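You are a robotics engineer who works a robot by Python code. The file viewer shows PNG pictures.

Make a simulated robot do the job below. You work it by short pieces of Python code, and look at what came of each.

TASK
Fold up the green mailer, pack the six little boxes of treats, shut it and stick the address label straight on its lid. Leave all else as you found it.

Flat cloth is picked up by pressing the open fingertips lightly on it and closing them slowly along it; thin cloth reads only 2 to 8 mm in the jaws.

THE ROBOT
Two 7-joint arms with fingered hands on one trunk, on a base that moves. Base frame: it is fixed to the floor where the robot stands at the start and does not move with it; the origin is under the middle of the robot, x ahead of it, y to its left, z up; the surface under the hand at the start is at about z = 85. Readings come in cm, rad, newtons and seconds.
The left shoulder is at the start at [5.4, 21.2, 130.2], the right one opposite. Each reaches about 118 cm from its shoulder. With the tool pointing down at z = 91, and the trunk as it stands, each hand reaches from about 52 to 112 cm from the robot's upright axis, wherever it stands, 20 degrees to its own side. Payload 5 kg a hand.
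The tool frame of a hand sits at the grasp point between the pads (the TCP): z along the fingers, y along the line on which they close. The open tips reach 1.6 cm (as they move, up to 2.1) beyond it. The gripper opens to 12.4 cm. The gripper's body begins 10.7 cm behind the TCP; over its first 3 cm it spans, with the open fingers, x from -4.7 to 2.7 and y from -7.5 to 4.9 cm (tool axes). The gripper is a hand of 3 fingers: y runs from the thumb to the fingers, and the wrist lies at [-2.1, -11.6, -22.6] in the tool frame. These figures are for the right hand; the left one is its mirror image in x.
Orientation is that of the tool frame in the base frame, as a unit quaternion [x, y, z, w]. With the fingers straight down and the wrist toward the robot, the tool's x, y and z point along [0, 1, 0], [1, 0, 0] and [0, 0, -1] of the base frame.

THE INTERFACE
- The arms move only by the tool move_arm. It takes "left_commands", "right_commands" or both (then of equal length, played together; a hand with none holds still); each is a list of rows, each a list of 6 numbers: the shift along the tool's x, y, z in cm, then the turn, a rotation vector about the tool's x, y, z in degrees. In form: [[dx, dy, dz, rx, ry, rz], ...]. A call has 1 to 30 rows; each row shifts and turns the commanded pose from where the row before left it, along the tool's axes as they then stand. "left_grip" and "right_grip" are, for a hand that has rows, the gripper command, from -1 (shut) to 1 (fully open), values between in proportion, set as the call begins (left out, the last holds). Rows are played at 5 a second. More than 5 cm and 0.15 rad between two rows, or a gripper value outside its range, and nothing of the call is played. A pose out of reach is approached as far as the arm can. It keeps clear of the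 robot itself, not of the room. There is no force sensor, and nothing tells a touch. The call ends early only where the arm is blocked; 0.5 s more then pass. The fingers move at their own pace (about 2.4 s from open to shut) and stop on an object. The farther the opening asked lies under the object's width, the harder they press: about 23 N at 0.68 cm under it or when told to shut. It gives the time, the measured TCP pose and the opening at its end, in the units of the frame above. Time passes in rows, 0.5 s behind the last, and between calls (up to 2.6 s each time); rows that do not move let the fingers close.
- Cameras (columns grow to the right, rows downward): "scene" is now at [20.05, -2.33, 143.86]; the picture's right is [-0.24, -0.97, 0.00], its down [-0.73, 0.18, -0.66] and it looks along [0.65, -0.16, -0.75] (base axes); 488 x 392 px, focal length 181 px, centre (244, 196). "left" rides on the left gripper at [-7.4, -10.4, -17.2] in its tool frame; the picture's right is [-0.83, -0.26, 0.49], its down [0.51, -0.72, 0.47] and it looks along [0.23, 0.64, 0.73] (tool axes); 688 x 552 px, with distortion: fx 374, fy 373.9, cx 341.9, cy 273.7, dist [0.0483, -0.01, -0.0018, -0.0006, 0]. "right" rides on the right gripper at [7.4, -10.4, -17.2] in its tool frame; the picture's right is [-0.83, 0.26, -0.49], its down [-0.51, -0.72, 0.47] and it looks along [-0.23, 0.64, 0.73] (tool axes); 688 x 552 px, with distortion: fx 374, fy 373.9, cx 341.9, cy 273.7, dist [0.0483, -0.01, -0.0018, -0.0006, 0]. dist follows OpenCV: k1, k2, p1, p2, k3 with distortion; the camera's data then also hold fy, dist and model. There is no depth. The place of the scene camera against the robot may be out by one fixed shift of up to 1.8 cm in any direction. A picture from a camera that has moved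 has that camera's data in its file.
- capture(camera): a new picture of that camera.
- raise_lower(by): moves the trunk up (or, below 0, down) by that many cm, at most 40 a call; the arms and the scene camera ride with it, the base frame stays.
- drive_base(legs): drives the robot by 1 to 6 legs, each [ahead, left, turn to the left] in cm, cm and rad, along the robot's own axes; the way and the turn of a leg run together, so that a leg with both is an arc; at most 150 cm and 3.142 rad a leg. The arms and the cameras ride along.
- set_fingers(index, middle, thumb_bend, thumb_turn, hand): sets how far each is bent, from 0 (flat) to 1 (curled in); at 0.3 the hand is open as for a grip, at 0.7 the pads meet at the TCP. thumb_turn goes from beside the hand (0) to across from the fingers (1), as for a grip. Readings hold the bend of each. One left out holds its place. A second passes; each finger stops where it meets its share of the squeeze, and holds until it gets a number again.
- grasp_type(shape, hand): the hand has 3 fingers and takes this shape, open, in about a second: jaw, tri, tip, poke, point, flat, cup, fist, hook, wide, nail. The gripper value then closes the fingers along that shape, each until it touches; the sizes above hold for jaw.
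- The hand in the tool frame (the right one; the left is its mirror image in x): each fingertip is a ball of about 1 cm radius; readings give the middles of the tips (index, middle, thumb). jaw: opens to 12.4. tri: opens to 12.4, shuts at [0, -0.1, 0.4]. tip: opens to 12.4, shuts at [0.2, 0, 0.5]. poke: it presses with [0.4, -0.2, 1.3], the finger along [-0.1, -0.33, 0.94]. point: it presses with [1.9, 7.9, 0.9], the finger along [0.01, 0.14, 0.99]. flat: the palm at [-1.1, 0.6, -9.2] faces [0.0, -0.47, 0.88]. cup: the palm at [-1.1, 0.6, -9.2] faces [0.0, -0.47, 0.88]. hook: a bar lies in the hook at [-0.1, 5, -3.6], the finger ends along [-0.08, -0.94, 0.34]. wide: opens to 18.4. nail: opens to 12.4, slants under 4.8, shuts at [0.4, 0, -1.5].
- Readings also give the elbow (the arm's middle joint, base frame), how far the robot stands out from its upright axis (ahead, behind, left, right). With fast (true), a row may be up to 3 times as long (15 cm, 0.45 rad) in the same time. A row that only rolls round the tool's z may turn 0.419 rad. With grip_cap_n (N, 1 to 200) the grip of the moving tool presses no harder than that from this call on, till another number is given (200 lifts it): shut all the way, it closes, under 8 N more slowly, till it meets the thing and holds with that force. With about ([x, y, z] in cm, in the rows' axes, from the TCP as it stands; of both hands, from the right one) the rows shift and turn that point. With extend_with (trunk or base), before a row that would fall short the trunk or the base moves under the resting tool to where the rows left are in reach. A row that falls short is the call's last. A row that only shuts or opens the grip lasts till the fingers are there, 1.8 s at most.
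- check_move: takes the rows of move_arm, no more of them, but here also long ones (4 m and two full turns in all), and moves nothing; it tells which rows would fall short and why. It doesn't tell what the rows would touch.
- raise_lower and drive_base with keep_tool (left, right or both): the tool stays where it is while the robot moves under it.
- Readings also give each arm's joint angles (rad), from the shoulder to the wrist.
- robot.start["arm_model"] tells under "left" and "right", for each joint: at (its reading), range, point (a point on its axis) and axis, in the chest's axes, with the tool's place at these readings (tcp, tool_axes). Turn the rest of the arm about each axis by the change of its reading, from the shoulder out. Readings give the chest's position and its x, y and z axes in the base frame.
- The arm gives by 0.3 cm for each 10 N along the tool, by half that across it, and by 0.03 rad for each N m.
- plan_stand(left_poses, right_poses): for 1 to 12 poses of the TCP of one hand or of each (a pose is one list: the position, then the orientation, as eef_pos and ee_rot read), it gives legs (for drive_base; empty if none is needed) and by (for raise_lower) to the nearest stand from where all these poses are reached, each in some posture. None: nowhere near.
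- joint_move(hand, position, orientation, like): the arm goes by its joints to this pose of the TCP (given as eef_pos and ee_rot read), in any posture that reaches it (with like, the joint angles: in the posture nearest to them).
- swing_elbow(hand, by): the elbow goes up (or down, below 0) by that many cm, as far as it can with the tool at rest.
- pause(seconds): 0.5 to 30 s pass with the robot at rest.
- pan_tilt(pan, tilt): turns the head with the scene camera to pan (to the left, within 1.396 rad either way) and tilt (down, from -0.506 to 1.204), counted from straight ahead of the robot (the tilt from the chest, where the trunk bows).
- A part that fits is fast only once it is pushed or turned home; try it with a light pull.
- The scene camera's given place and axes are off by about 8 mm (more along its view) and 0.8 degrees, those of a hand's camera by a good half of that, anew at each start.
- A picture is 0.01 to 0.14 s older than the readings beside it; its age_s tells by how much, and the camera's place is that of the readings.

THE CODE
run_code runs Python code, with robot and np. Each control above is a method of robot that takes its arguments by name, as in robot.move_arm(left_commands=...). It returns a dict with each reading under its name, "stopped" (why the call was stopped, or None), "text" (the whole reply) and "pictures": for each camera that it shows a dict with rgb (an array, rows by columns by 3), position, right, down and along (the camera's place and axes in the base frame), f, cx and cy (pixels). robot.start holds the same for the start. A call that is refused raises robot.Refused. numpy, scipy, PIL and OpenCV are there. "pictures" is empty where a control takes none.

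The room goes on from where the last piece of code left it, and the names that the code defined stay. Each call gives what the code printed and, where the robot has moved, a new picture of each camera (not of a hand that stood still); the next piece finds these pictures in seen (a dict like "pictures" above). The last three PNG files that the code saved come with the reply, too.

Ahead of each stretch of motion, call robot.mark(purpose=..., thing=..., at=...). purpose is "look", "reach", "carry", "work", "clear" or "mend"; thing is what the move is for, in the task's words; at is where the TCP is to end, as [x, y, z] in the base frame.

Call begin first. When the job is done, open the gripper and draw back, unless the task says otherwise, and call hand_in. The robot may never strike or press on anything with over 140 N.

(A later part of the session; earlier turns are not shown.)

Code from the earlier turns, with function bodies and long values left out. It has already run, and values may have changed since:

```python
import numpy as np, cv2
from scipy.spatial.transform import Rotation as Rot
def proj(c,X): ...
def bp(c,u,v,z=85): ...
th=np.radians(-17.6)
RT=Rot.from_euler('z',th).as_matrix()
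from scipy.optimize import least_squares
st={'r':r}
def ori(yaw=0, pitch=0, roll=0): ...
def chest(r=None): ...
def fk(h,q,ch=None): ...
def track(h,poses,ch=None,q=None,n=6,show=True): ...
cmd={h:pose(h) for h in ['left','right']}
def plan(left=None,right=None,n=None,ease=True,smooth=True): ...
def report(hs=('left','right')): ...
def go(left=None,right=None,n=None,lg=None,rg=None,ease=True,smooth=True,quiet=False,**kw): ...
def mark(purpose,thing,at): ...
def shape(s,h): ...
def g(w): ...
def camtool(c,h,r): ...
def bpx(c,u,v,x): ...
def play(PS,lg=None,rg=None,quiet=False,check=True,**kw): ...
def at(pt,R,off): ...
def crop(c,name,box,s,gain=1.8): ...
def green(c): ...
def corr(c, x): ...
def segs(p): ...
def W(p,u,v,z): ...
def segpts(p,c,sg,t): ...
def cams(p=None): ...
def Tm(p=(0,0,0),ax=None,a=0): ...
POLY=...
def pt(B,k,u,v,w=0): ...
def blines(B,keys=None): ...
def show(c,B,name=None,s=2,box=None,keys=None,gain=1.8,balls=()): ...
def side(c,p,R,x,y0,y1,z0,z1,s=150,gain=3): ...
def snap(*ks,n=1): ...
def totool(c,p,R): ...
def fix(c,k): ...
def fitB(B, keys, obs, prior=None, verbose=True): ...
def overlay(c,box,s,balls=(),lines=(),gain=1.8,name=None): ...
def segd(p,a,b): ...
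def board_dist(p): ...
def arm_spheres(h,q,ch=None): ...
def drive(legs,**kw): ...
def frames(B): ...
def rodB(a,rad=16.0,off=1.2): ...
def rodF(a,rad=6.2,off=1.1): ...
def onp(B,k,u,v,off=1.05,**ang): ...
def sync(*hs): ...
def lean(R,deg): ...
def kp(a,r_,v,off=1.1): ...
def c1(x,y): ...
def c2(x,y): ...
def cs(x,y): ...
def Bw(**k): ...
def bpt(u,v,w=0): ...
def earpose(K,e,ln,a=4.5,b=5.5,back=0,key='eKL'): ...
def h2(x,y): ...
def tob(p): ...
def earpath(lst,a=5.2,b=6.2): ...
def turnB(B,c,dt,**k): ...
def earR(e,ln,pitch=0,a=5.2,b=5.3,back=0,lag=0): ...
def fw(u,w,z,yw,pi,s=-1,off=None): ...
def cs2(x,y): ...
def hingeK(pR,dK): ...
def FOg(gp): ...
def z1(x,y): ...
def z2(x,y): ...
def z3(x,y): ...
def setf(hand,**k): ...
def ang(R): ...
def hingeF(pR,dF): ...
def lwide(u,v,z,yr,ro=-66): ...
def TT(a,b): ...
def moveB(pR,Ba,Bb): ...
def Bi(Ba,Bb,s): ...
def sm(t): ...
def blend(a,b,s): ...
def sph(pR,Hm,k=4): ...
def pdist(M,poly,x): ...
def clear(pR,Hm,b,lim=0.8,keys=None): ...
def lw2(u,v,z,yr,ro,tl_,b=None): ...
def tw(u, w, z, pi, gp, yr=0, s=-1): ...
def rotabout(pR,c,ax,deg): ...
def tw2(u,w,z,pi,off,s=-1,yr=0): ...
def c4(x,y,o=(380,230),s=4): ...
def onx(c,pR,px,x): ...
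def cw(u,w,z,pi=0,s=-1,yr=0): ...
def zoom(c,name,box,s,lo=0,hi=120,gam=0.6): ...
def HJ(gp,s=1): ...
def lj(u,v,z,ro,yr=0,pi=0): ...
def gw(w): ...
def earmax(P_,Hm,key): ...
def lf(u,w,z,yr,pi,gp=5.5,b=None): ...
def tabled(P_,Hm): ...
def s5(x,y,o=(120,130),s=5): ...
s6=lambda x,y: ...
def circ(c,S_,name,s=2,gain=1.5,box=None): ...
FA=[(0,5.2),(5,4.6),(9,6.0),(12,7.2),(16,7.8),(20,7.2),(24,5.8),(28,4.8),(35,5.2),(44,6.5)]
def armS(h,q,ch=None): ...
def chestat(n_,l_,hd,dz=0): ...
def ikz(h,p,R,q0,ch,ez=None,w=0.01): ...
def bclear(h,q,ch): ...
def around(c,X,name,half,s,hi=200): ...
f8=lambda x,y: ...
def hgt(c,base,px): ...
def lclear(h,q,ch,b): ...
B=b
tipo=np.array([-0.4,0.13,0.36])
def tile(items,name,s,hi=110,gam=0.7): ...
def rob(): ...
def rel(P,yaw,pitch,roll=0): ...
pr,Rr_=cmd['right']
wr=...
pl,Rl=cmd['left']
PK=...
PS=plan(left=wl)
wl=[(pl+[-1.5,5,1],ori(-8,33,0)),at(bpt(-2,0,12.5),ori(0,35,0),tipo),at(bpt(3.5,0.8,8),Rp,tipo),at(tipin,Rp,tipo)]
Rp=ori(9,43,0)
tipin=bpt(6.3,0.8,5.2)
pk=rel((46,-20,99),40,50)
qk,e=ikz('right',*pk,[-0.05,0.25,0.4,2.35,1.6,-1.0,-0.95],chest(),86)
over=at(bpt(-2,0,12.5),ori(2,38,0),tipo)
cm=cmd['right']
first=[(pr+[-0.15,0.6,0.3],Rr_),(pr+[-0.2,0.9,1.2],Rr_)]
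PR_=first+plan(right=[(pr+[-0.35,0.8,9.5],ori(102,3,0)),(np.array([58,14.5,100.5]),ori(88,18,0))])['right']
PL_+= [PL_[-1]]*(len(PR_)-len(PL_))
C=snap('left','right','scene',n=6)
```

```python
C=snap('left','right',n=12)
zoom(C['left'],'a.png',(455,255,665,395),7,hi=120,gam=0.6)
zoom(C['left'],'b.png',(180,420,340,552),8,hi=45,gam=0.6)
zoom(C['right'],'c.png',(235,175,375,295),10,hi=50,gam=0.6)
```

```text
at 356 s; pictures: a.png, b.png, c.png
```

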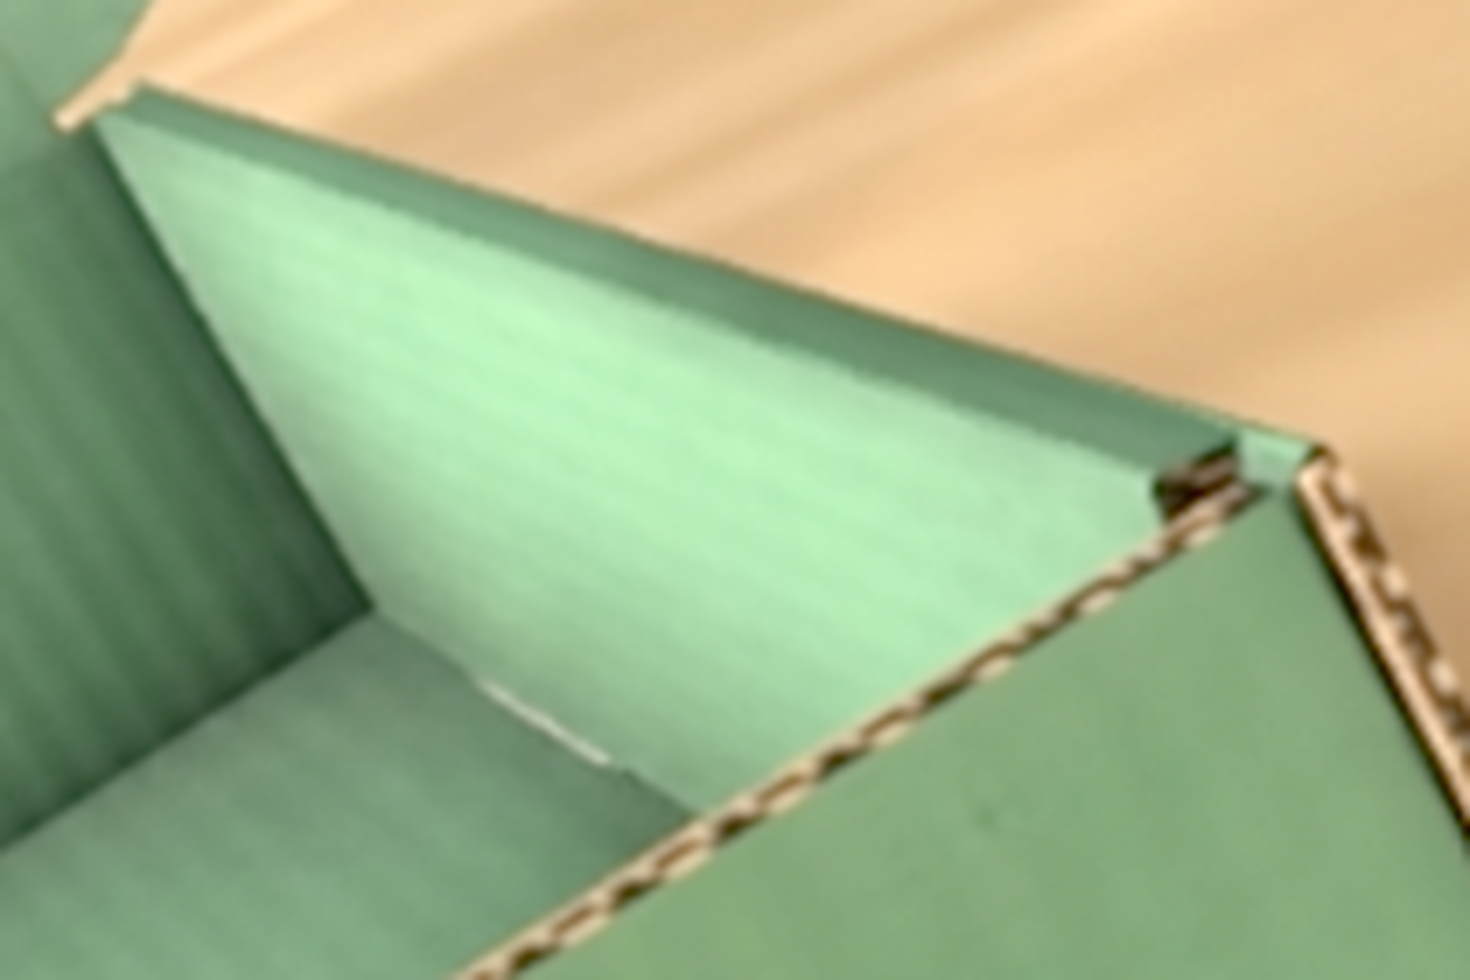

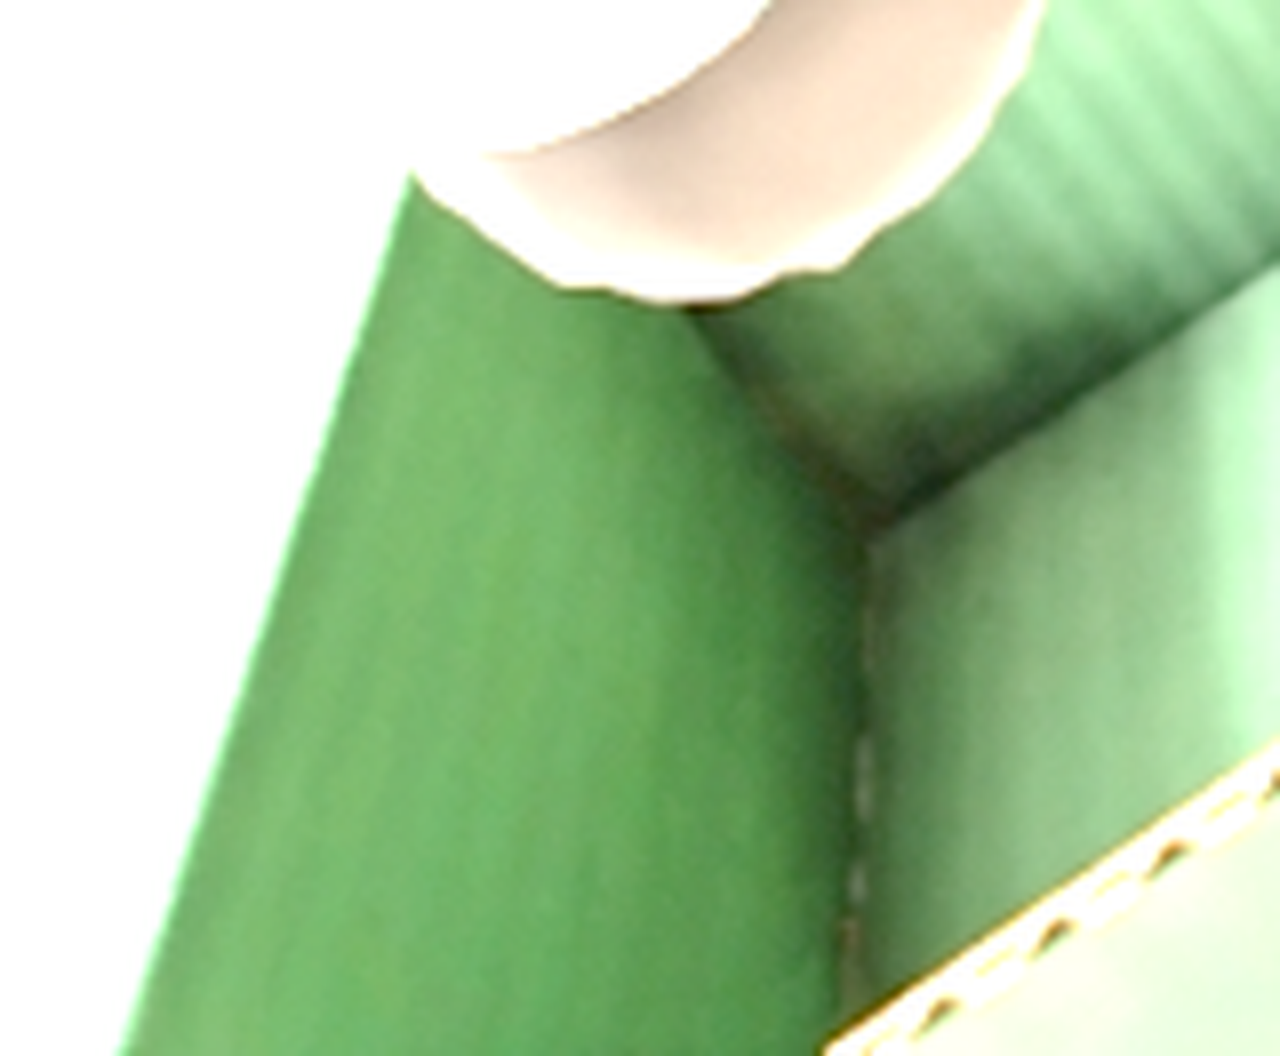

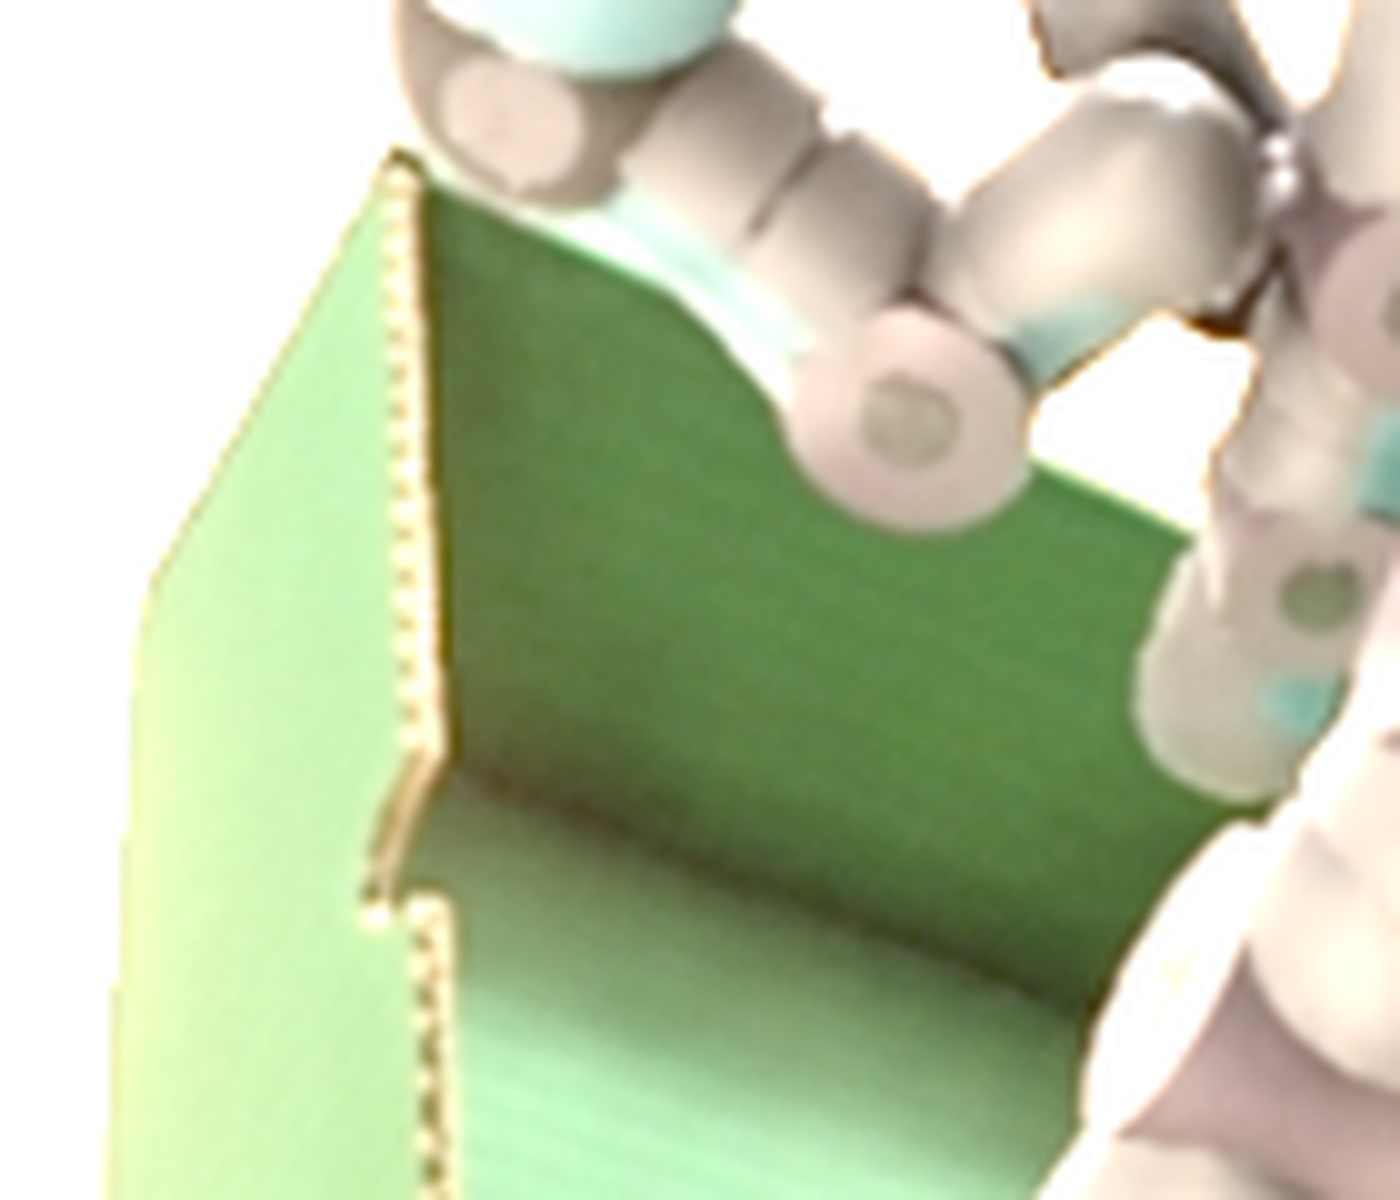

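```python
def jmove(h,pR,like=None):
    kw=dict(hand=h,position=[float(x) for x in RT@pR[0]],orientation=[float(x) for x in Rot.from_matrix(RT@pR[1]).as_quat()])
    if like is not None: kw['like']=[float(x) for x in like]
    st['r']=robot.joint_move(**kw); cmd[h]=(np.array(pR[0],float),pR[1]); report([h]); return st['r']
mark('clear','right hand to rest',pk[0])
r=jmove('right',pk,qk); print(r['stands out'])
Rp=ori(9,41,0); tipin=bpt(6.4,0.8,5.2)
mark('reach','green mailer, inside of the back wall',at(tipin,Rp,tipo)[0])
go(left=[at(bpt(3.5,0.8,8.5),Rp,tipo),at(tipin,Rp,tipo)])
C=snap('left','scene',n=3); show(C['left'],B,'l.png',1.5)
```

```text
right p [43.77 14.77 98.94] dev [ 0.   -0.07 -0.06] rot [ 0.12 -0.12  0.16] gap 3.22 fingers elbow [-13.08 -22.43 102.54] 
   tips [[44.71, 16.78, 100.4], [46.22, 14.86, 100.49], [43.12, 13.85, 97.08]] tool [[0.91, 2.42, 0.62], [-1.53, 2.41, 0.47], [-0.27, -2.13, 0.35]] 
   q [-0.293, 0.819, 0.188, 2.447, 1.681, -0.25, -0.922]
[64.0, 26.0, 40.1, 66.2]
rows 3
left p [66.96 34.43 90.78] dev [ 0.05 -0.2   0.19] rot [ 0.13  0.02 -0.09] gap 0.0 poke elbow [17.51 65.53 85.72] 
   tips [[67.35, 34.11, 90.6], [62.76, 35.05, 94.82], [63.55, 32.97, 94.22]] tool [[-0.38, 0.13, 0.35], [1.27, -0.42, -5.71], [-0.9, -0.46, -4.96]] 
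   q [0.632, 0.267, -0.81, 2.016, -0.757, -1.234, 1.038]
at 362 s; pictures: scene, right, left, l.png
```

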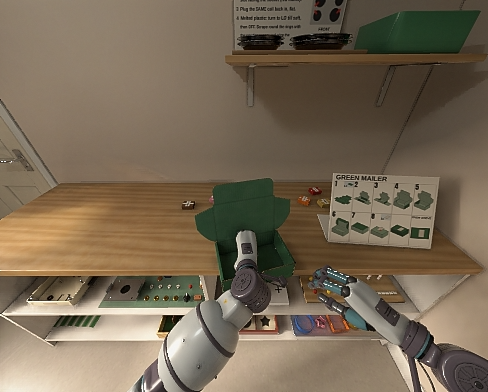

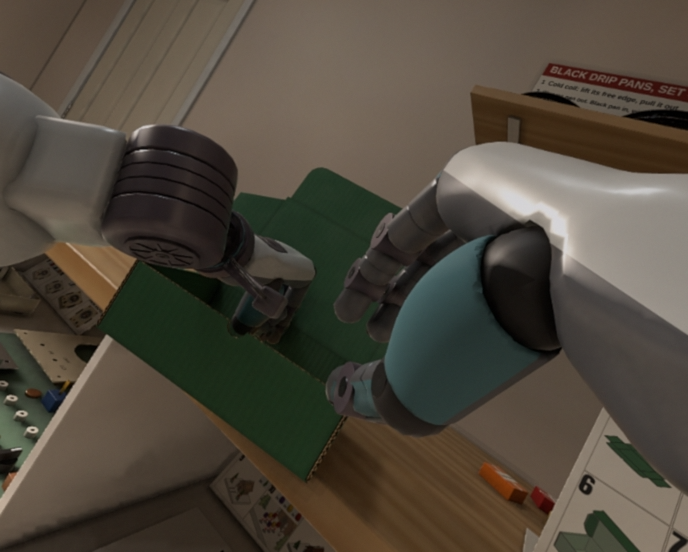

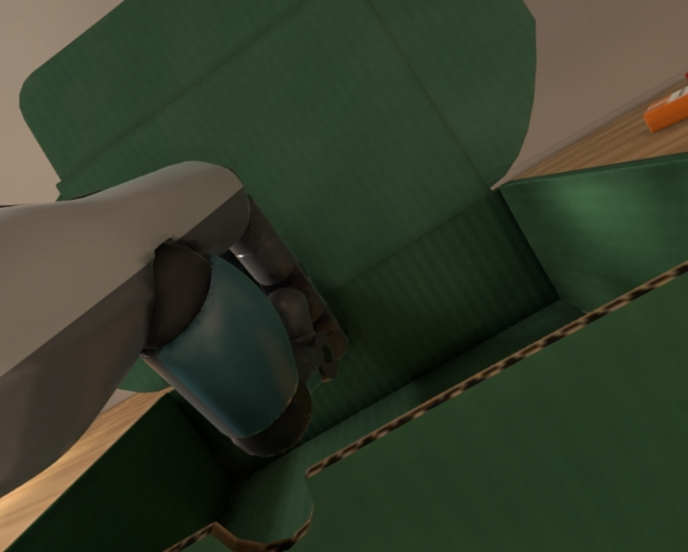

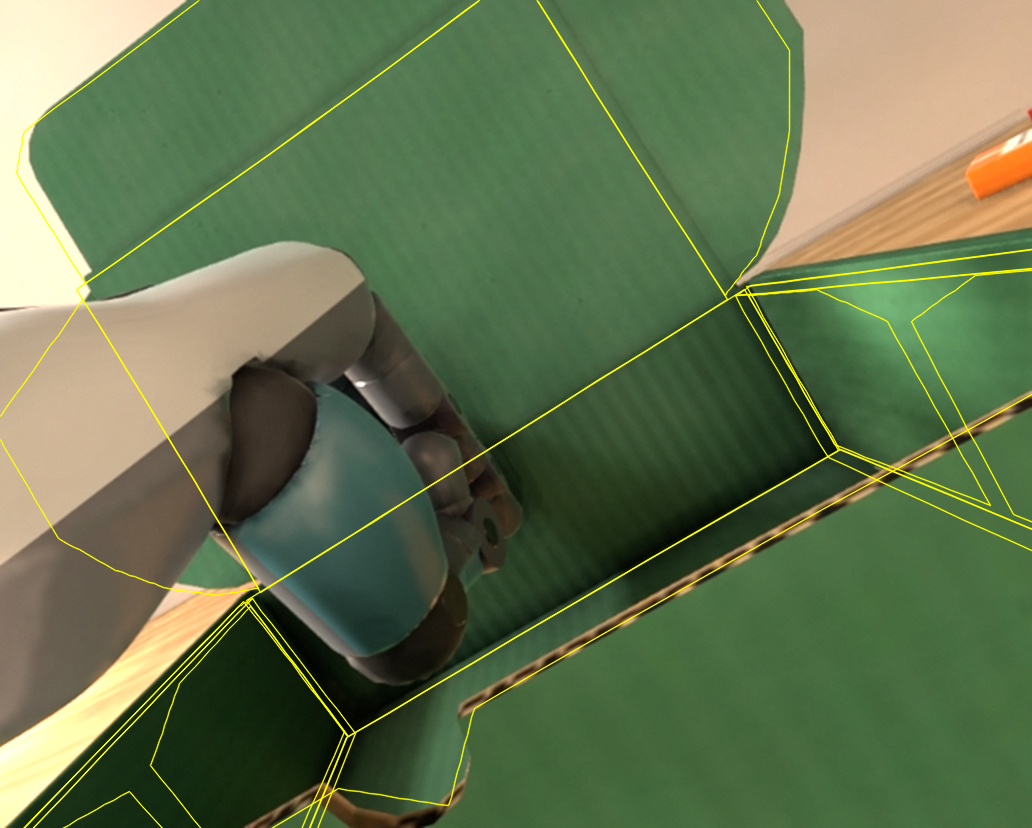

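```python
mark('carry','green mailer onto the table',cmd['left'][0]+[14,0,0])
r=drive([[14,0,0]])
C=snap('left','right','scene',n=3)
B.update(x=B['x']+13.2,y=B['y']+0.8,t=7)
show(C['left'],B,'l.png',2); show(C['right'],B,'r.png',2); show(C['scene'],B,'s.png',6,box=(165,170,335,310))
```

```text
robot [11.77 34.57  0.  ] 0.5831534846145534 stopped None
left p [80.81 34.54 90.98] dev [-0.35 -0.23  0.39] rot [0.13 0.02 0.02] gap 0.0 poke elbow [31.28 65.69 85.79] 
   tips [[81.22, 34.15, 90.75], [76.6, 35.16, 95.02], [77.37, 33.0, 94.43]] tool [[-0.45, 0.11, 0.4], [1.27, -0.42, -5.71], [-0.98, -0.48, -4.99]] 
   q [0.63, 0.267, -0.81, 2.018, -0.757, -1.234, 1.038]
right p [57.74 15.02 99.07] dev [-0.23 -0.    0.07] rot [ 0.1  -0.22  0.24] gap 3.22 fingers elbow [  0.47 -22.5  102.59] 
   tips [[58.68, 17.04, 100.53], [60.18, 15.11, 100.62], [57.09, 14.1, 97.21]] tool [[0.91, 2.42, 0.62], [-1.53, 2.41, 0.47], [-0.27, -2.13, 0.35]] 
   q [-0.293, 0.82, 0.19, 2.449, 1.681, -0.25, -0.918]
at 370 s; pictures: scene, right, left, l.png, r.png, s.png
```

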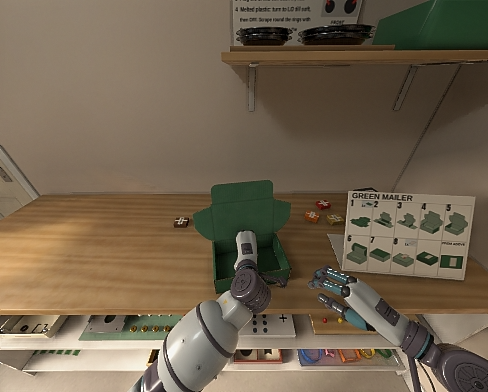

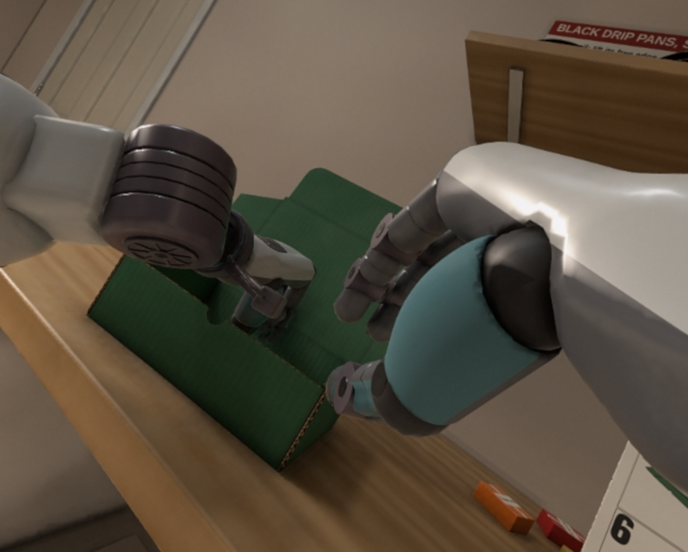

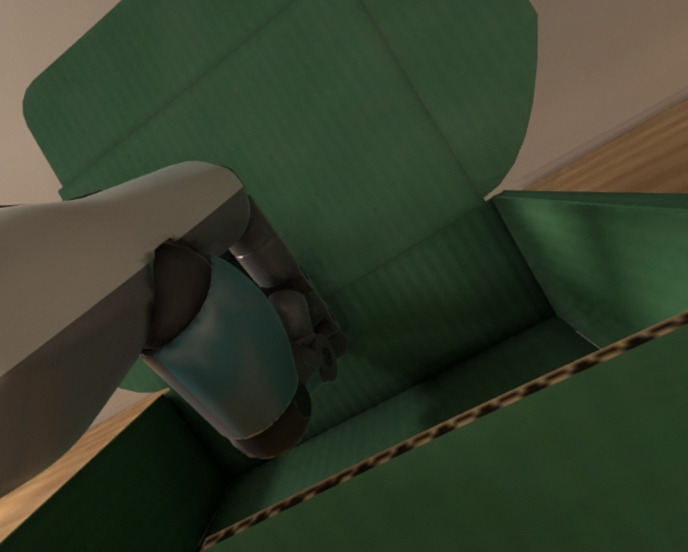

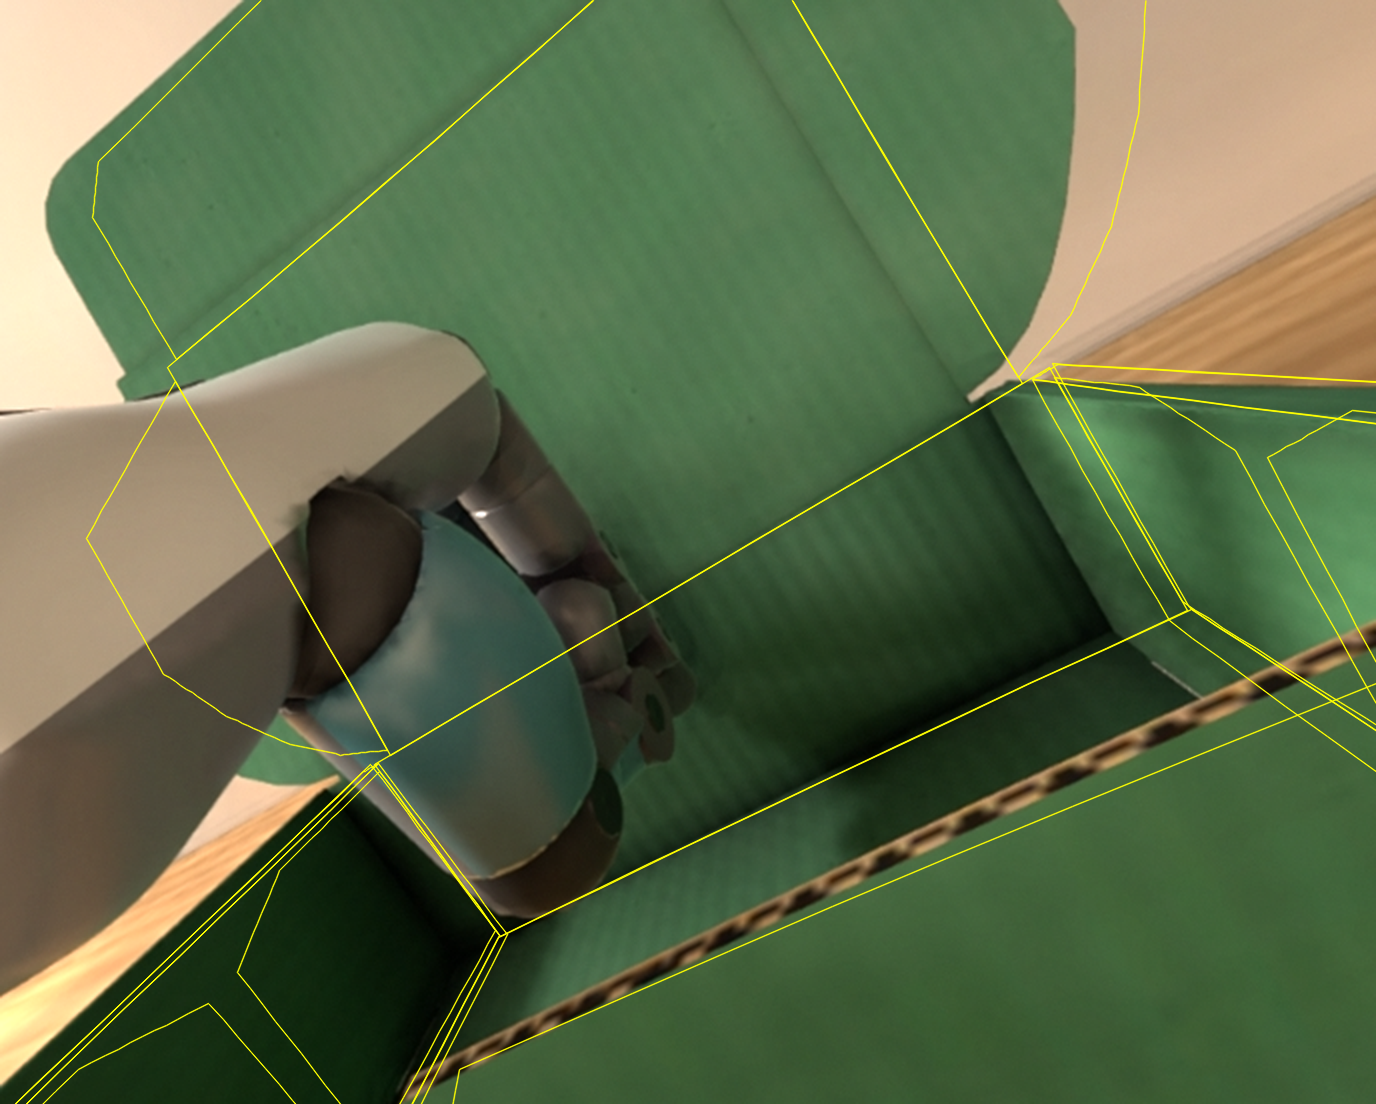

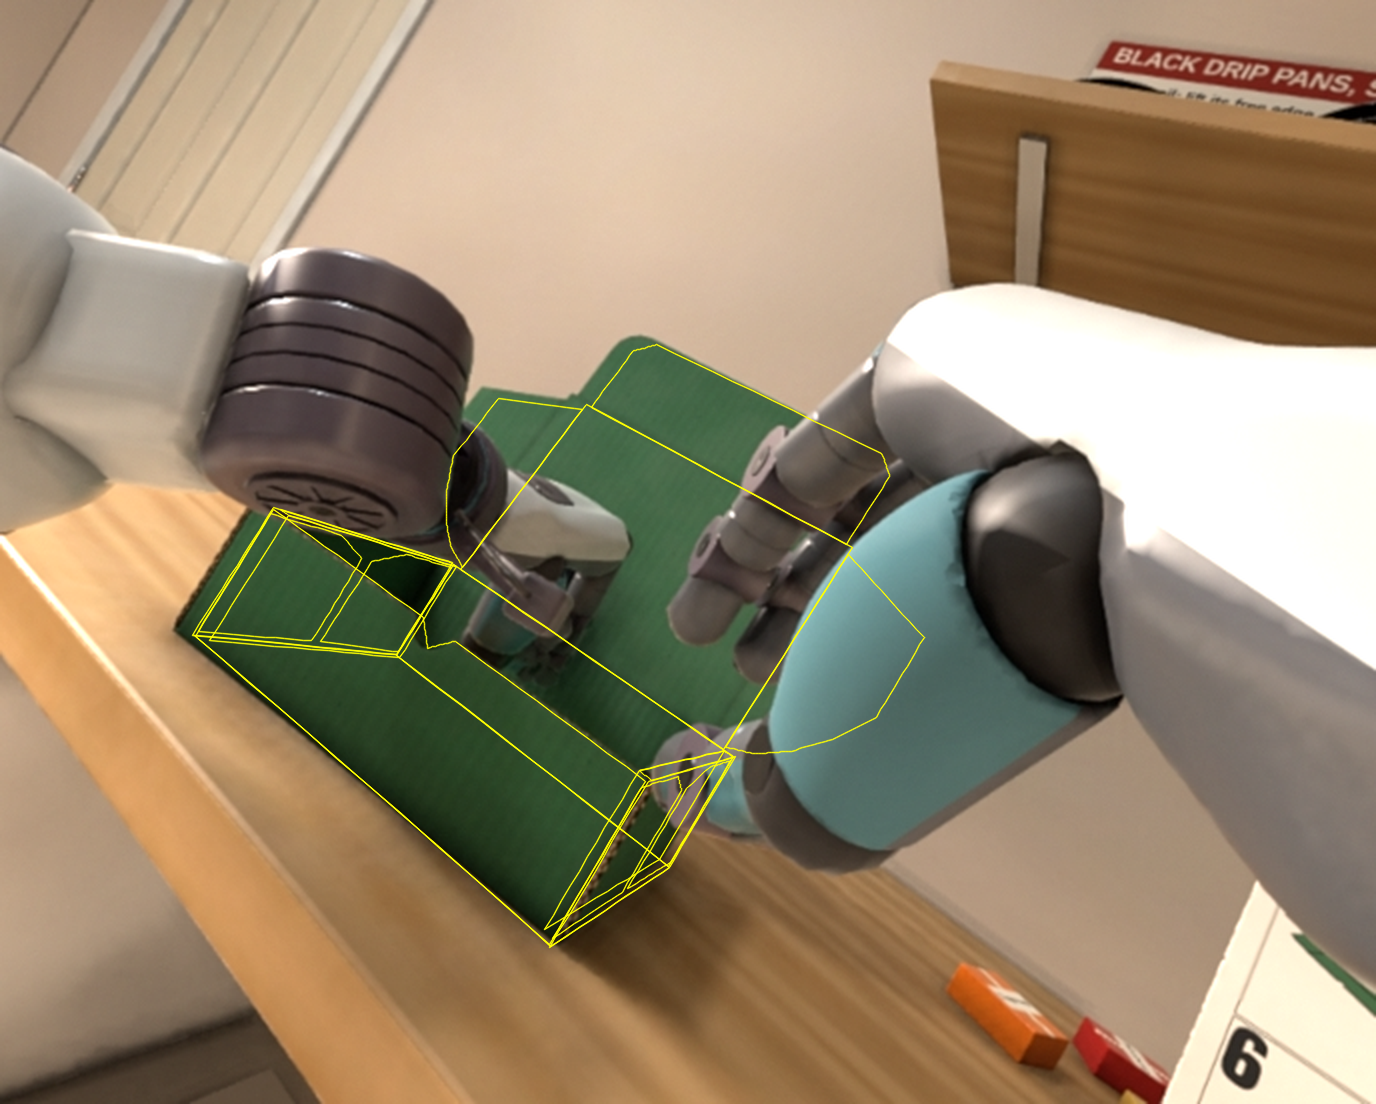

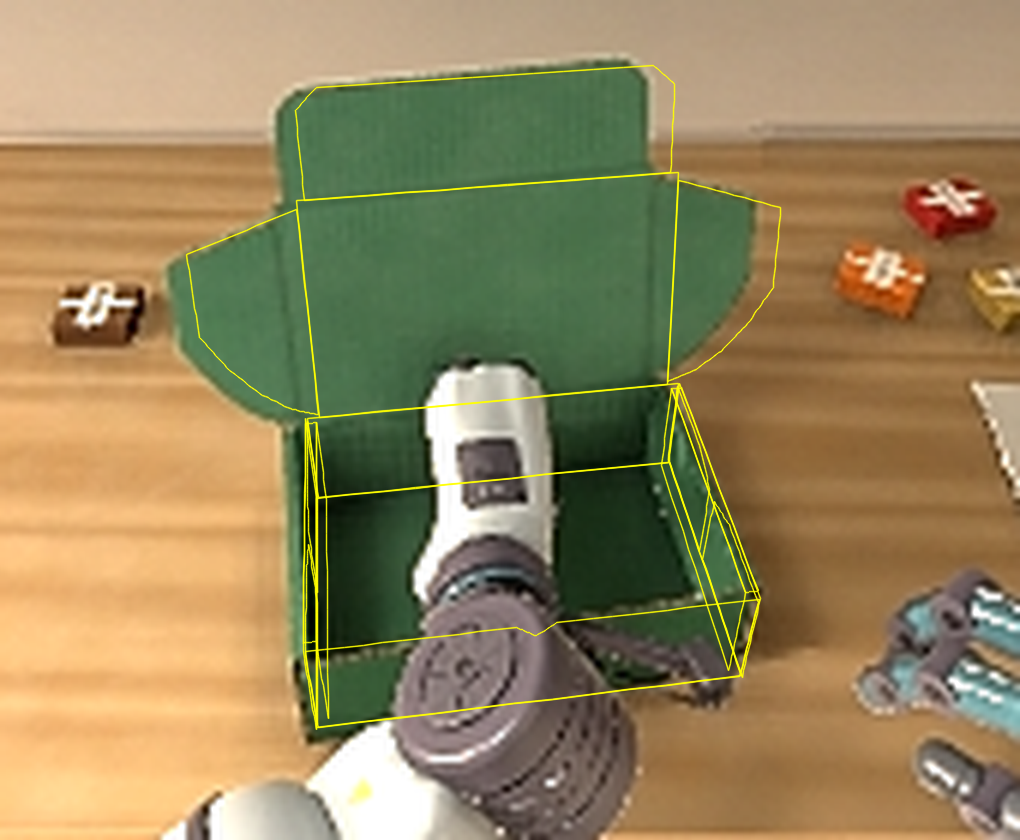

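```python
L_,R_,S_c=C['left'],C['right'],C['scene']
obs=[(R_,'base',-8.3,12.8,*h2(175,630)),(R_,'base',-8.3,-12.8,*h2(560,938)),(R_,'fL',12.8,6.84,*h2(481,387)),(L_,'Lid',0,-11.75,*h2(967,402)),(L_,'Lid',15.85,11.75,*h2(117,382)),(L_,'fR',12.8,-6.84,*h2(1075,25)),(L_,'base',8.0,-11.9,*h2(1112,632)),(L_,'SL',7.75,7.9,*h2(327,789))]
B=fitB(B,['x','y','t','Lid'],obs)
def sweep(h,poses,Hm,b=None,ch=None,q=None,ez=None,lim=4,pr=True):
    b=b or B; M=frames(b); q=np.array(q if q is not None else st['r'][h+'_joint angles']); ch=ch or chest(); worst=9
    for i,(p,R) in enumerate(poses):
        q,e=ikz(h,p,R,q,ch,ez); A=armS(h,q,ch)
        da=min((pdist(M[k],POLY[k],x)-r_,k,j) for j,(x,r_) in enumerate(A[:len(FA)+8]) for k in ('Lid','T','fL','fR','F','SL','SR'))
        dh=clear((p,R),Hm,b,lim,['Lid','T','fL','fR','F','K','s2L','s2R','SL','SR']); dh=min(dh.items(),key=lambda x:x[1]) if dh else None
        if pr: print(i,p.round(1),ang(R),'e%.1f'%e,'el',fk(h,q,ch)[2][3].round(0),'q5 %.2f'%q[4+1],'arm %.1f %s %d'%da,'bd %.1f'%bclear(h,q,ch),'hand',dh)
    return q
for px in [(55,318),(132,315),(143,285),(70,287)]: print(bp(S_c,*s5(*px,(165,170),6),87.35))
pl,Rl=cmd['left']
w1=[(pl+[-2.5,-0.3,3],ori(8,40,0)),(np.array([73,37,100.0]),ori(4,30,0)),(np.array([71,52,101.0]),ori(0,22,0))]
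sweep('left',plan(left=w1)['left'],PK)
cm=cmd['left']; cmd['left']=w1[-1]
w2=[(np.array([75,64,100.5]),ori(0,14,0)),(np.array([87,68.5,98.5]),ori(0,6,0)),(np.array([98.5,66,94]),ori(0,0,0))]
PS=plan(left=w2); cmd['left']=cm
sweep('left',PS['left']+[(np.array([99,66,87.1]),ori(0))],HJ(12.4,-1))
for ro in (0,-15): sweep('left',[(np.array([104.8,51.5,z]),ori(-20,0,ro)) for z in (87.1,95)],HJ(9,-1))
```

```text
{'x': 74.74, 'y': 33.2, 't': 10.79, 'Lid': -8.71} res [  0.7   0.5   0.6   1.4  -1.   -0.8   1.9   2.4   2.4   3.5 -58.5 -86.7  -1.5  -0.9   0.8   3.7]
[97.23 69.   87.35]
[97.55 62.85 87.35]
[101.25  62.9   87.35]
[101.03  68.98  87.35]
0 [79.2 34.5 92.9] [ 8.2 40.2  0. ] e0.0 el [31. 66. 86.] q5 -1.28 arm 4.6 F 14 bd 29.3 hand ('K:i0.00', 2.16)
1 [76.4 34.9 96.3] [ 6.6 36.5  0.1] e0.0 el [32. 66. 86.] q5 -1.38 arm 8.8 F 14 bd 32.9 hand ('F:t2.00', 3.76)
2 [73.4 36.5 99.7] [ 4.5 31.4  0. ] e0.0 el [33. 67. 87.] q5 -1.52 arm 12.5 Lid 15 bd 37.8 hand None
3 [ 72.2  39.1 100.4] [ 3.1 28.1  0.1] e0.0 el [33. 69. 87.] q5 -1.56 arm 12.7 Lid 15 bd 40.6 hand None
4 [ 71.5  43.2 100.8] [ 1.9 25.7  0.1] e0.0 el [32. 73. 88.] q5 -1.57 arm 12.3 Lid 15 bd 44.6 hand None
5 [ 71.1  47.9 101. ] [ 0.8 23.6  0. ] e0.0 el [30. 77. 90.] q5 -1.54 arm 11.7 fL 15 bd 49.2 hand None
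6 [ 71.  52. 101.] [-0. 22.  0.] e0.1 el [29. 82. 92.] q5 -1.50 arm 11.0 fL 15 bd 53.2 hand None
0 [ 71.2  55.  101. ] [-0.  20.5  0. ] e0.0 el [29. 88. 97.] q5 -1.45 arm 10.9 fL 15 bd 55.8 hand ('fL:i0.00', 1.93)
1 [ 72.   58.3 100.9] [-0.  18.5  0. ] e0.0 el [28. 91. 99.] q5 -1.41 arm 10.9 fL 15 bd 58.4 hand ('fL:i0.00', 3.52)
2 [ 73.4  61.6 100.7] [-0.  16.3  0. ] e0.0 el [ 27.  92. 101.] q5 -1.36 arm 11.2 fL 15 bd 60.8 hand None
3 [ 75.1  64.1 100.5] [-0.  13.8  0. ] e0.0 el [ 28.  93. 102.] q5 -1.34 arm 11.5 fL 15 bd 62.4 hand None
4 [ 78.2  66.2 100.1] [-0.  11.3  0. ] e0.0 el [ 30.  93. 103.] q5 -1.34 arm 11.5 fL 15 bd 63.2 hand None
5 [82.5 67.8 99.4] [-0.   8.7  0. ] e0.0 el [ 33.  92. 103.] q5 -1.34 arm 12.2 fL 15 bd 63.6 hand None
6 [86.7 68.5 98.6] [-0.   6.2  0. ] e0.0 el [ 36.  90. 103.] q5 -1.35 arm 11.4 fL 16 bd 63.3 hand None
7 [90.3 68.4 97.6] [-0.   4.3  0. ] e0.0 el [ 40.  88. 103.] q5 -1.35 arm 9.3 fL 16 bd 62.5 hand None
8 [93.5 67.8 96.3] [-0.   2.6  0. ] e0.0 el [ 42.  86. 103.] q5 -1.35 arm 7.9 fL 16 bd 61.6 hand None
9 [96.3 67.  95.1] [-0.   1.2  0. ] e0.0 el [ 45.  83. 103.] q5 -1.34 arm 7.5 fL 16 bd 60.6 hand None
10 [98.5 66.  94. ] [-0. -0.  0.] e0.0 el [ 47.  82. 103.] q5 -1.32 arm 7.8 fL 16 bd 59.5 hand None
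11 [99.  66.  87.1] [-0. -0.  0.] e0.0 el [ 46.  80. 101.] q5 -1.21 arm 6.6 fL 16 bd 59.4 hand ('table:i0.00', 0.65)
0 [104.8  51.5  87.1] [-20.  -0.   0.] e0.0 el [ 52.  67. 100.] q5 -1.21 arm -0.3 fL 3 bd 49.3 hand ('table:i0.00', 0.6)
1 [104.8  51.5  95. ] [-20.  -0.   0.] e0.0 el [ 54.  68. 103.] q5 -1.34 arm 2.3 fL 4 bd 49.3 hand None
0 [104.8  51.5  87.1] [-20.  -0. -15.] e0.0 el [ 53.  65. 100.] q5 -1.26 arm 2.3 fL 4 bd 53.9 hand ('table:m0.00', 0.21)
1 [104.8  51.5  95. ] [-20.  -0. -15.] e0.0 el [ 55.  65. 103.] q5 -1.37 arm 3.9 fL 4 bd 53.9 hand None
at 370 s; pictures: none, as the robot has not moved
```

```python
for ez in (112,120,128):
    q=sweep('left',[(np.array([104.8,51.5,z]),ori(-20,0,0)) for z in (87.1,95)],HJ(9,-1),q=[1.2,0.7,-0.9,1.3,0.5,-1.2,0.3],ez=ez); print(q)
    q=sweep('left',[(bpt(0,v,z),ori(B['t'],0,0)) for v,z in ((5.9,2),(0,2),(0,13))],HJ(7.2,-1),q=q,ez=ez); print(q)
```

```text
0 [104.8  51.5  87.1] [-20.  -0.   0.] e0.0 el [ 55.  78. 112.] q5 -0.92 arm 3.5 fL 3 bd 49.3 hand ('table:i0.00', 0.6)
1 [104.8  51.5  95. ] [-20.  -0.   0.] e0.0 el [ 55.  77. 112.] q5 -1.10 arm 6.3 T 16 bd 49.3 hand None
[ 1.45  0.52 -0.97  1.24  0.93 -1.1   0.21]
0 [73.6 39.  87.2] [10.8 -0.   0. ] e0.0 el [ 52.  82. 112.] q5 -1.58 arm 3.9 SL 15 bd 34.0 hand ('K:i2.00', 0.48)
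1 [74.7 33.2 87.2] [10.8 -0.   0. ] e0.0 el [ 56.  77. 112.] q5 -1.61 arm 4.0 Lid 15 bd 28.5 hand ('K:i2.00', 0.48)
2 [74.7 33.2 98.2] [10.8 -0.   0. ] e0.0 el [ 56.  76. 112.] q5 -1.81 arm 5.8 Lid 15 bd 32.2 hand ('Lid:i2.00', 2.02)
[ 1.48  0.5  -1.3   2.09  0.58 -1.81  1.52]
0 [104.8  51.5  87.1] [-20.  -0.   0.] e0.0 el [ 57.  79. 120.] q5 -0.73 arm 5.1 fL 3 bd 49.3 hand ('table:i0.00', 0.6)
1 [104.8  51.5  95. ] [-20.  -0.   0.] e0.0 el [ 57.  80. 120.] q5 -0.91 arm 6.3 T 16 bd 49.3 hand None
[ 1.67  0.6  -1.38  1.24  1.15 -0.91  0.34]
0 [73.6 39.  87.2] [10.8 -0.   0. ] e0.0 el [ 56.  82. 120.] q5 -1.48 arm 3.9 SL 15 bd 34.0 hand ('K:i2.00', 0.48)
1 [74.7 33.2 87.2] [10.8 -0.   0. ] e0.0 el [ 59.  76. 120.] q5 -1.51 arm 4.0 Lid 15 bd 28.5 hand ('K:i2.00', 0.48)
2 [74.7 33.2 98.2] [10.8 -0.   0. ] e0.0 el [ 58.  77. 120.] q5 -1.70 arm 5.8 Lid 15 bd 32.2 hand ('Lid:i2.00', 2.02)
[ 1.69  0.53 -1.53  2.09  0.71 -1.7   1.68]
0 [104.8  51.5  87.1] [-20.  -0.   0.] e0.0 el [ 59.  77. 128.] q5 -0.52 arm 6.2 fL 3 bd 49.3 hand ('table:i0.00', 0.6)
1 [104.8  51.5  95. ] [-20.  -0.   0.] e0.0 el [ 58.  80. 128.] q5 -0.72 arm 6.3 T 16 bd 49.3 hand None
[ 1.9   0.59 -1.8   1.24  1.36 -0.72  0.43]
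0 [73.6 39.  87.2] [10.8 -0.   0. ] e0.0 el [ 58.  79. 128.] q5 -1.36 arm 3.9 SL 15 bd 34.0 hand ('K:i2.00', 0.48)
1 [74.7 33.2 87.2] [10.8 -0.   0. ] e0.0 el [ 61.  73. 128.] q5 -1.38 arm 4.0 Lid 15 bd 28.5 hand ('K:i2.00', 0.48)
2 [74.7 33.2 98.2] [10.8 -0.   0. ] e0.0 el [ 60.  77. 128.] q5 -1.56 arm 5.8 Lid 15 bd 32.2 hand ('Lid:i2.00', 2.02)
[ 1.9   0.52 -1.75  2.09  0.81 -1.56  1.82]
at 370 s; pictures: none, as the robot has not moved
```

```python
mark('reach','brown box of treats',[99.2,66,87.1])
go(left=[(pl+[-2.5,-0.3,3],ori(8,40,0)),(np.array([73,37,100.0]),ori(4,30,0)),(np.array([71,52,101.0]),ori(0,22,0)),(np.array([75,65,100.5]),ori(0,14,0))])
shape('jaw','left')
st['r']=robot.swing_elbow(hand='left',by=19); report(['left'])
go(left=[(np.array([87,68.5,98.5]),ori(0,6,0)),(np.array([98.8,65.8,93]),ori(0,0,0))],lg=g(8.0))
C=snap('left','scene',n=4)
def tbox(c,T,col=(0,255,255)):
    x,y,a,w,l_,h=T; Rz=Rot.from_euler('z',a,degrees=True).as_matrix(); P_=lambda i,j,k:np.array([x,y,85.05])+Rz@np.array([i*w/2,j*l_/2,k*h])
    return [[P_(-1,-1,k),P_(1,-1,k),P_(1,1,k),P_(-1,1,k),P_(-1,-1,k)] for k in (0,1)]+[[P_(i,j,0),P_(i,j,1)] for i in (-1,1) for j in (-1,1)]
o=around(C['left'],[99.2,66,86.5],'a.png',70,8); print(o)
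```

```text
rows 12
left p [ 74.75  64.75 100.98] dev [-0.25 -0.25  0.48] rot [ 0.1  -0.04  0.15] gap 0.0 poke elbow [26.6  87.72 96.05] 
   tips [[74.95, 64.3, 100.62], [72.95, 66.01, 106.42], [73.08, 63.76, 105.7]] tool [[-0.45, 0.11, 0.4], [1.27, -0.42, -5.71], [-0.98, -0.48, -4.99]] 
   q [0.564, 0.74, -0.117, 2.306, 0.469, -1.436, 0.541]
left p [ 74.72  64.71 100.99] dev [-0.28 -0.29  0.49] rot [ 0.19 -0.11  0.16] gap 12.3 jaw elbow [ 28.32  99.51 115.04] 
   tips [[81.62, 64.0, 102.11], [81.71, 66.26, 102.29], [67.8, 64.71, 99.01]] tool [[-0.73, 6.96, 0.59], [1.53, 7.1, 0.45], [0.01, -7.19, 0.23]] 
   q [0.89, 1.197, -0.665, 2.307, 0.527, -1.183, 1.018]
rows 6
left p [98.66 65.71 93.12] dev [-0.14 -0.09  0.12] rot [ 0.19 -0.14 -0.06] gap 7.98 jaw elbow [ 47.03  85.86 109.25] 
   tips [[103.58, 64.92, 92.56], [103.59, 67.24, 92.64], [93.58, 65.64, 92.74]] tool [[-0.78, 4.92, 0.57], [1.54, 4.93, 0.5], [-0.07, -5.08, 0.37]] 
   q [1.264, 0.731, -0.813, 1.482, 0.738, -1.197, 0.527]
(297, 301)
at 378 s; pictures: scene, left, a.png
```

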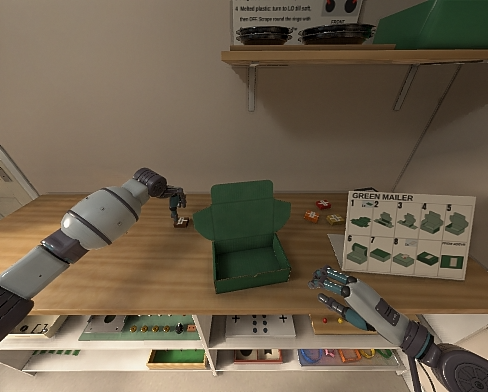

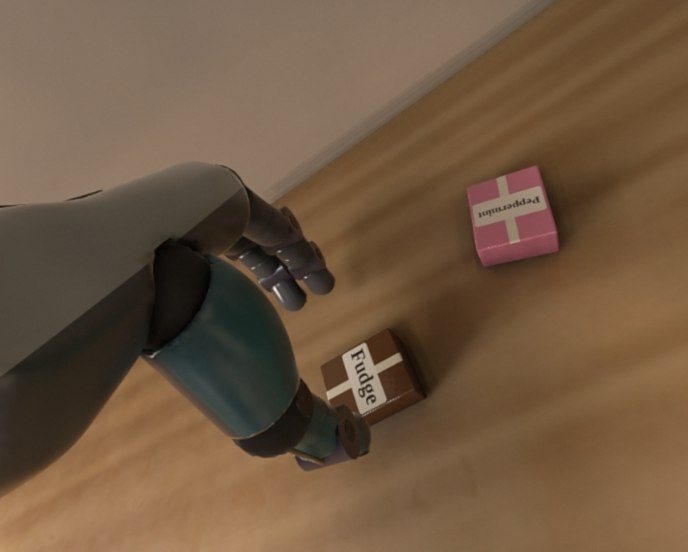

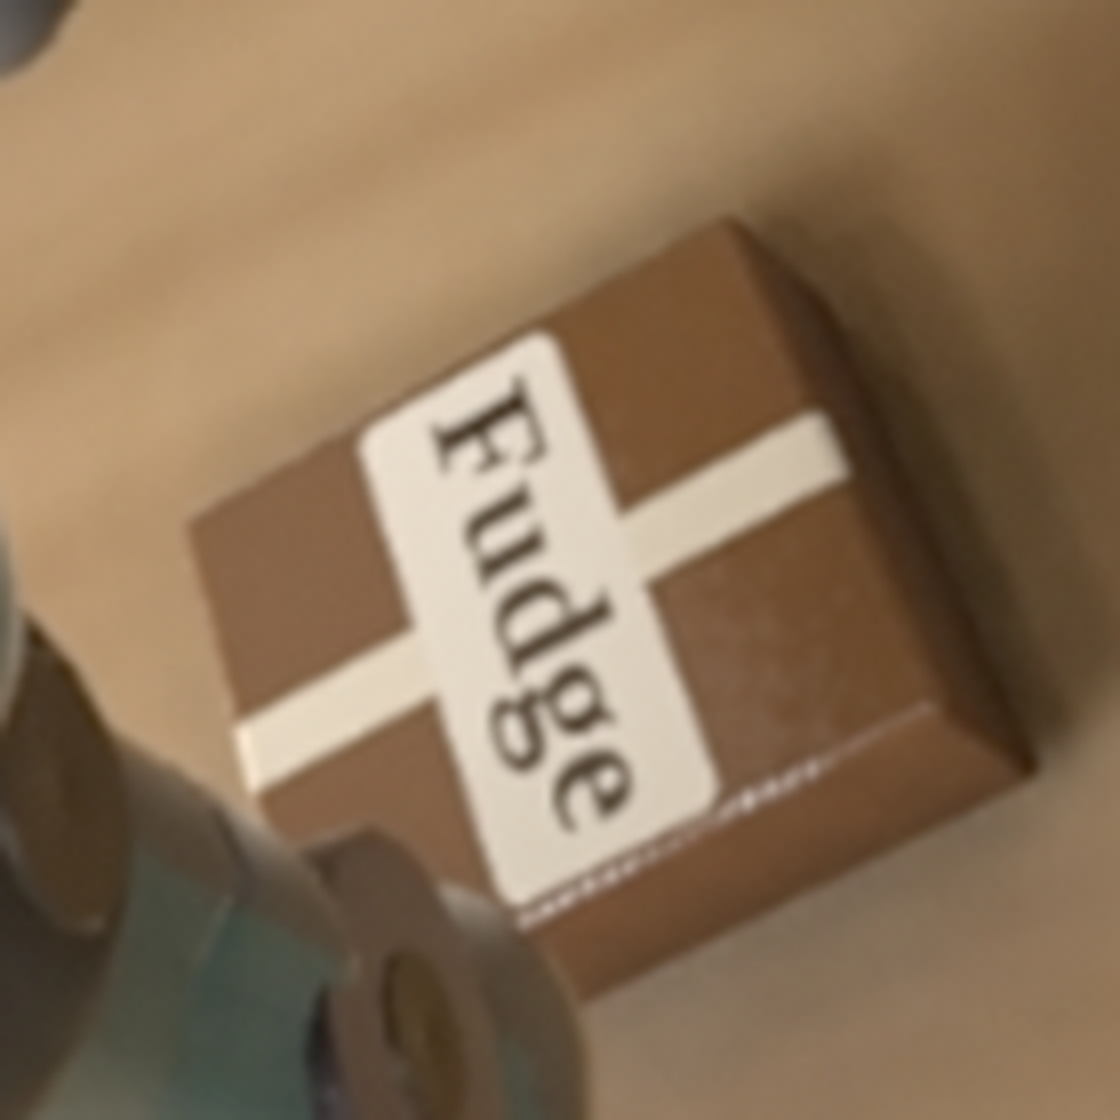

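```python
L_=C['left']
def fitT(obs,T0):
    # obs: (cam,i,j,k,px,py); T=(x,y,yaw,size along yaw,size across,h)
    def f(T):
        Rz=Rot.from_euler('z',T[2],degrees=True).as_matrix()
        o=[proj(c,np.array([T[0],T[1],85.05])+Rz@np.array([i*T[3]/2,j*T[4]/2,k*T[5]]))-[px,py] for c,i,j,k,px,py in obs]
        return np.r_[np.ravel(o),(T[3:]-np.array(T0[3:]))*[1,1,2]]
    s=least_squares(f,np.array(T0,float)); print('T',s.x.round(2),'res',s.fun[:2*len(obs)].round(1)); return s.x
z8=lambda x,y,o=(297,301): s5(x,y,o,8)
Tbr=fitT([(L_,1,1,1,*z8(186,525)),(L_,1,-1,1,*z8(732,214)),(L_,-1,-1,1,*z8(935,706)),(L_,-1,-1,0,*z8(1038,768)),(L_,1,-1,0,*z8(826,298))],(99,66,0,4.8,6.15,2.3))
op=around(L_,[104.8,51.5,86.5],'a.png',70,8); print(op)
```

```text
T [98.66 66.19  0.5   4.88  6.16  2.29] res [-0.2 -0.4 -0.1  0.1  0.8 -0.4 -0.4  0.2 -0.1  0.4]
(441, 146)
at 378 s; pictures: a.png
```

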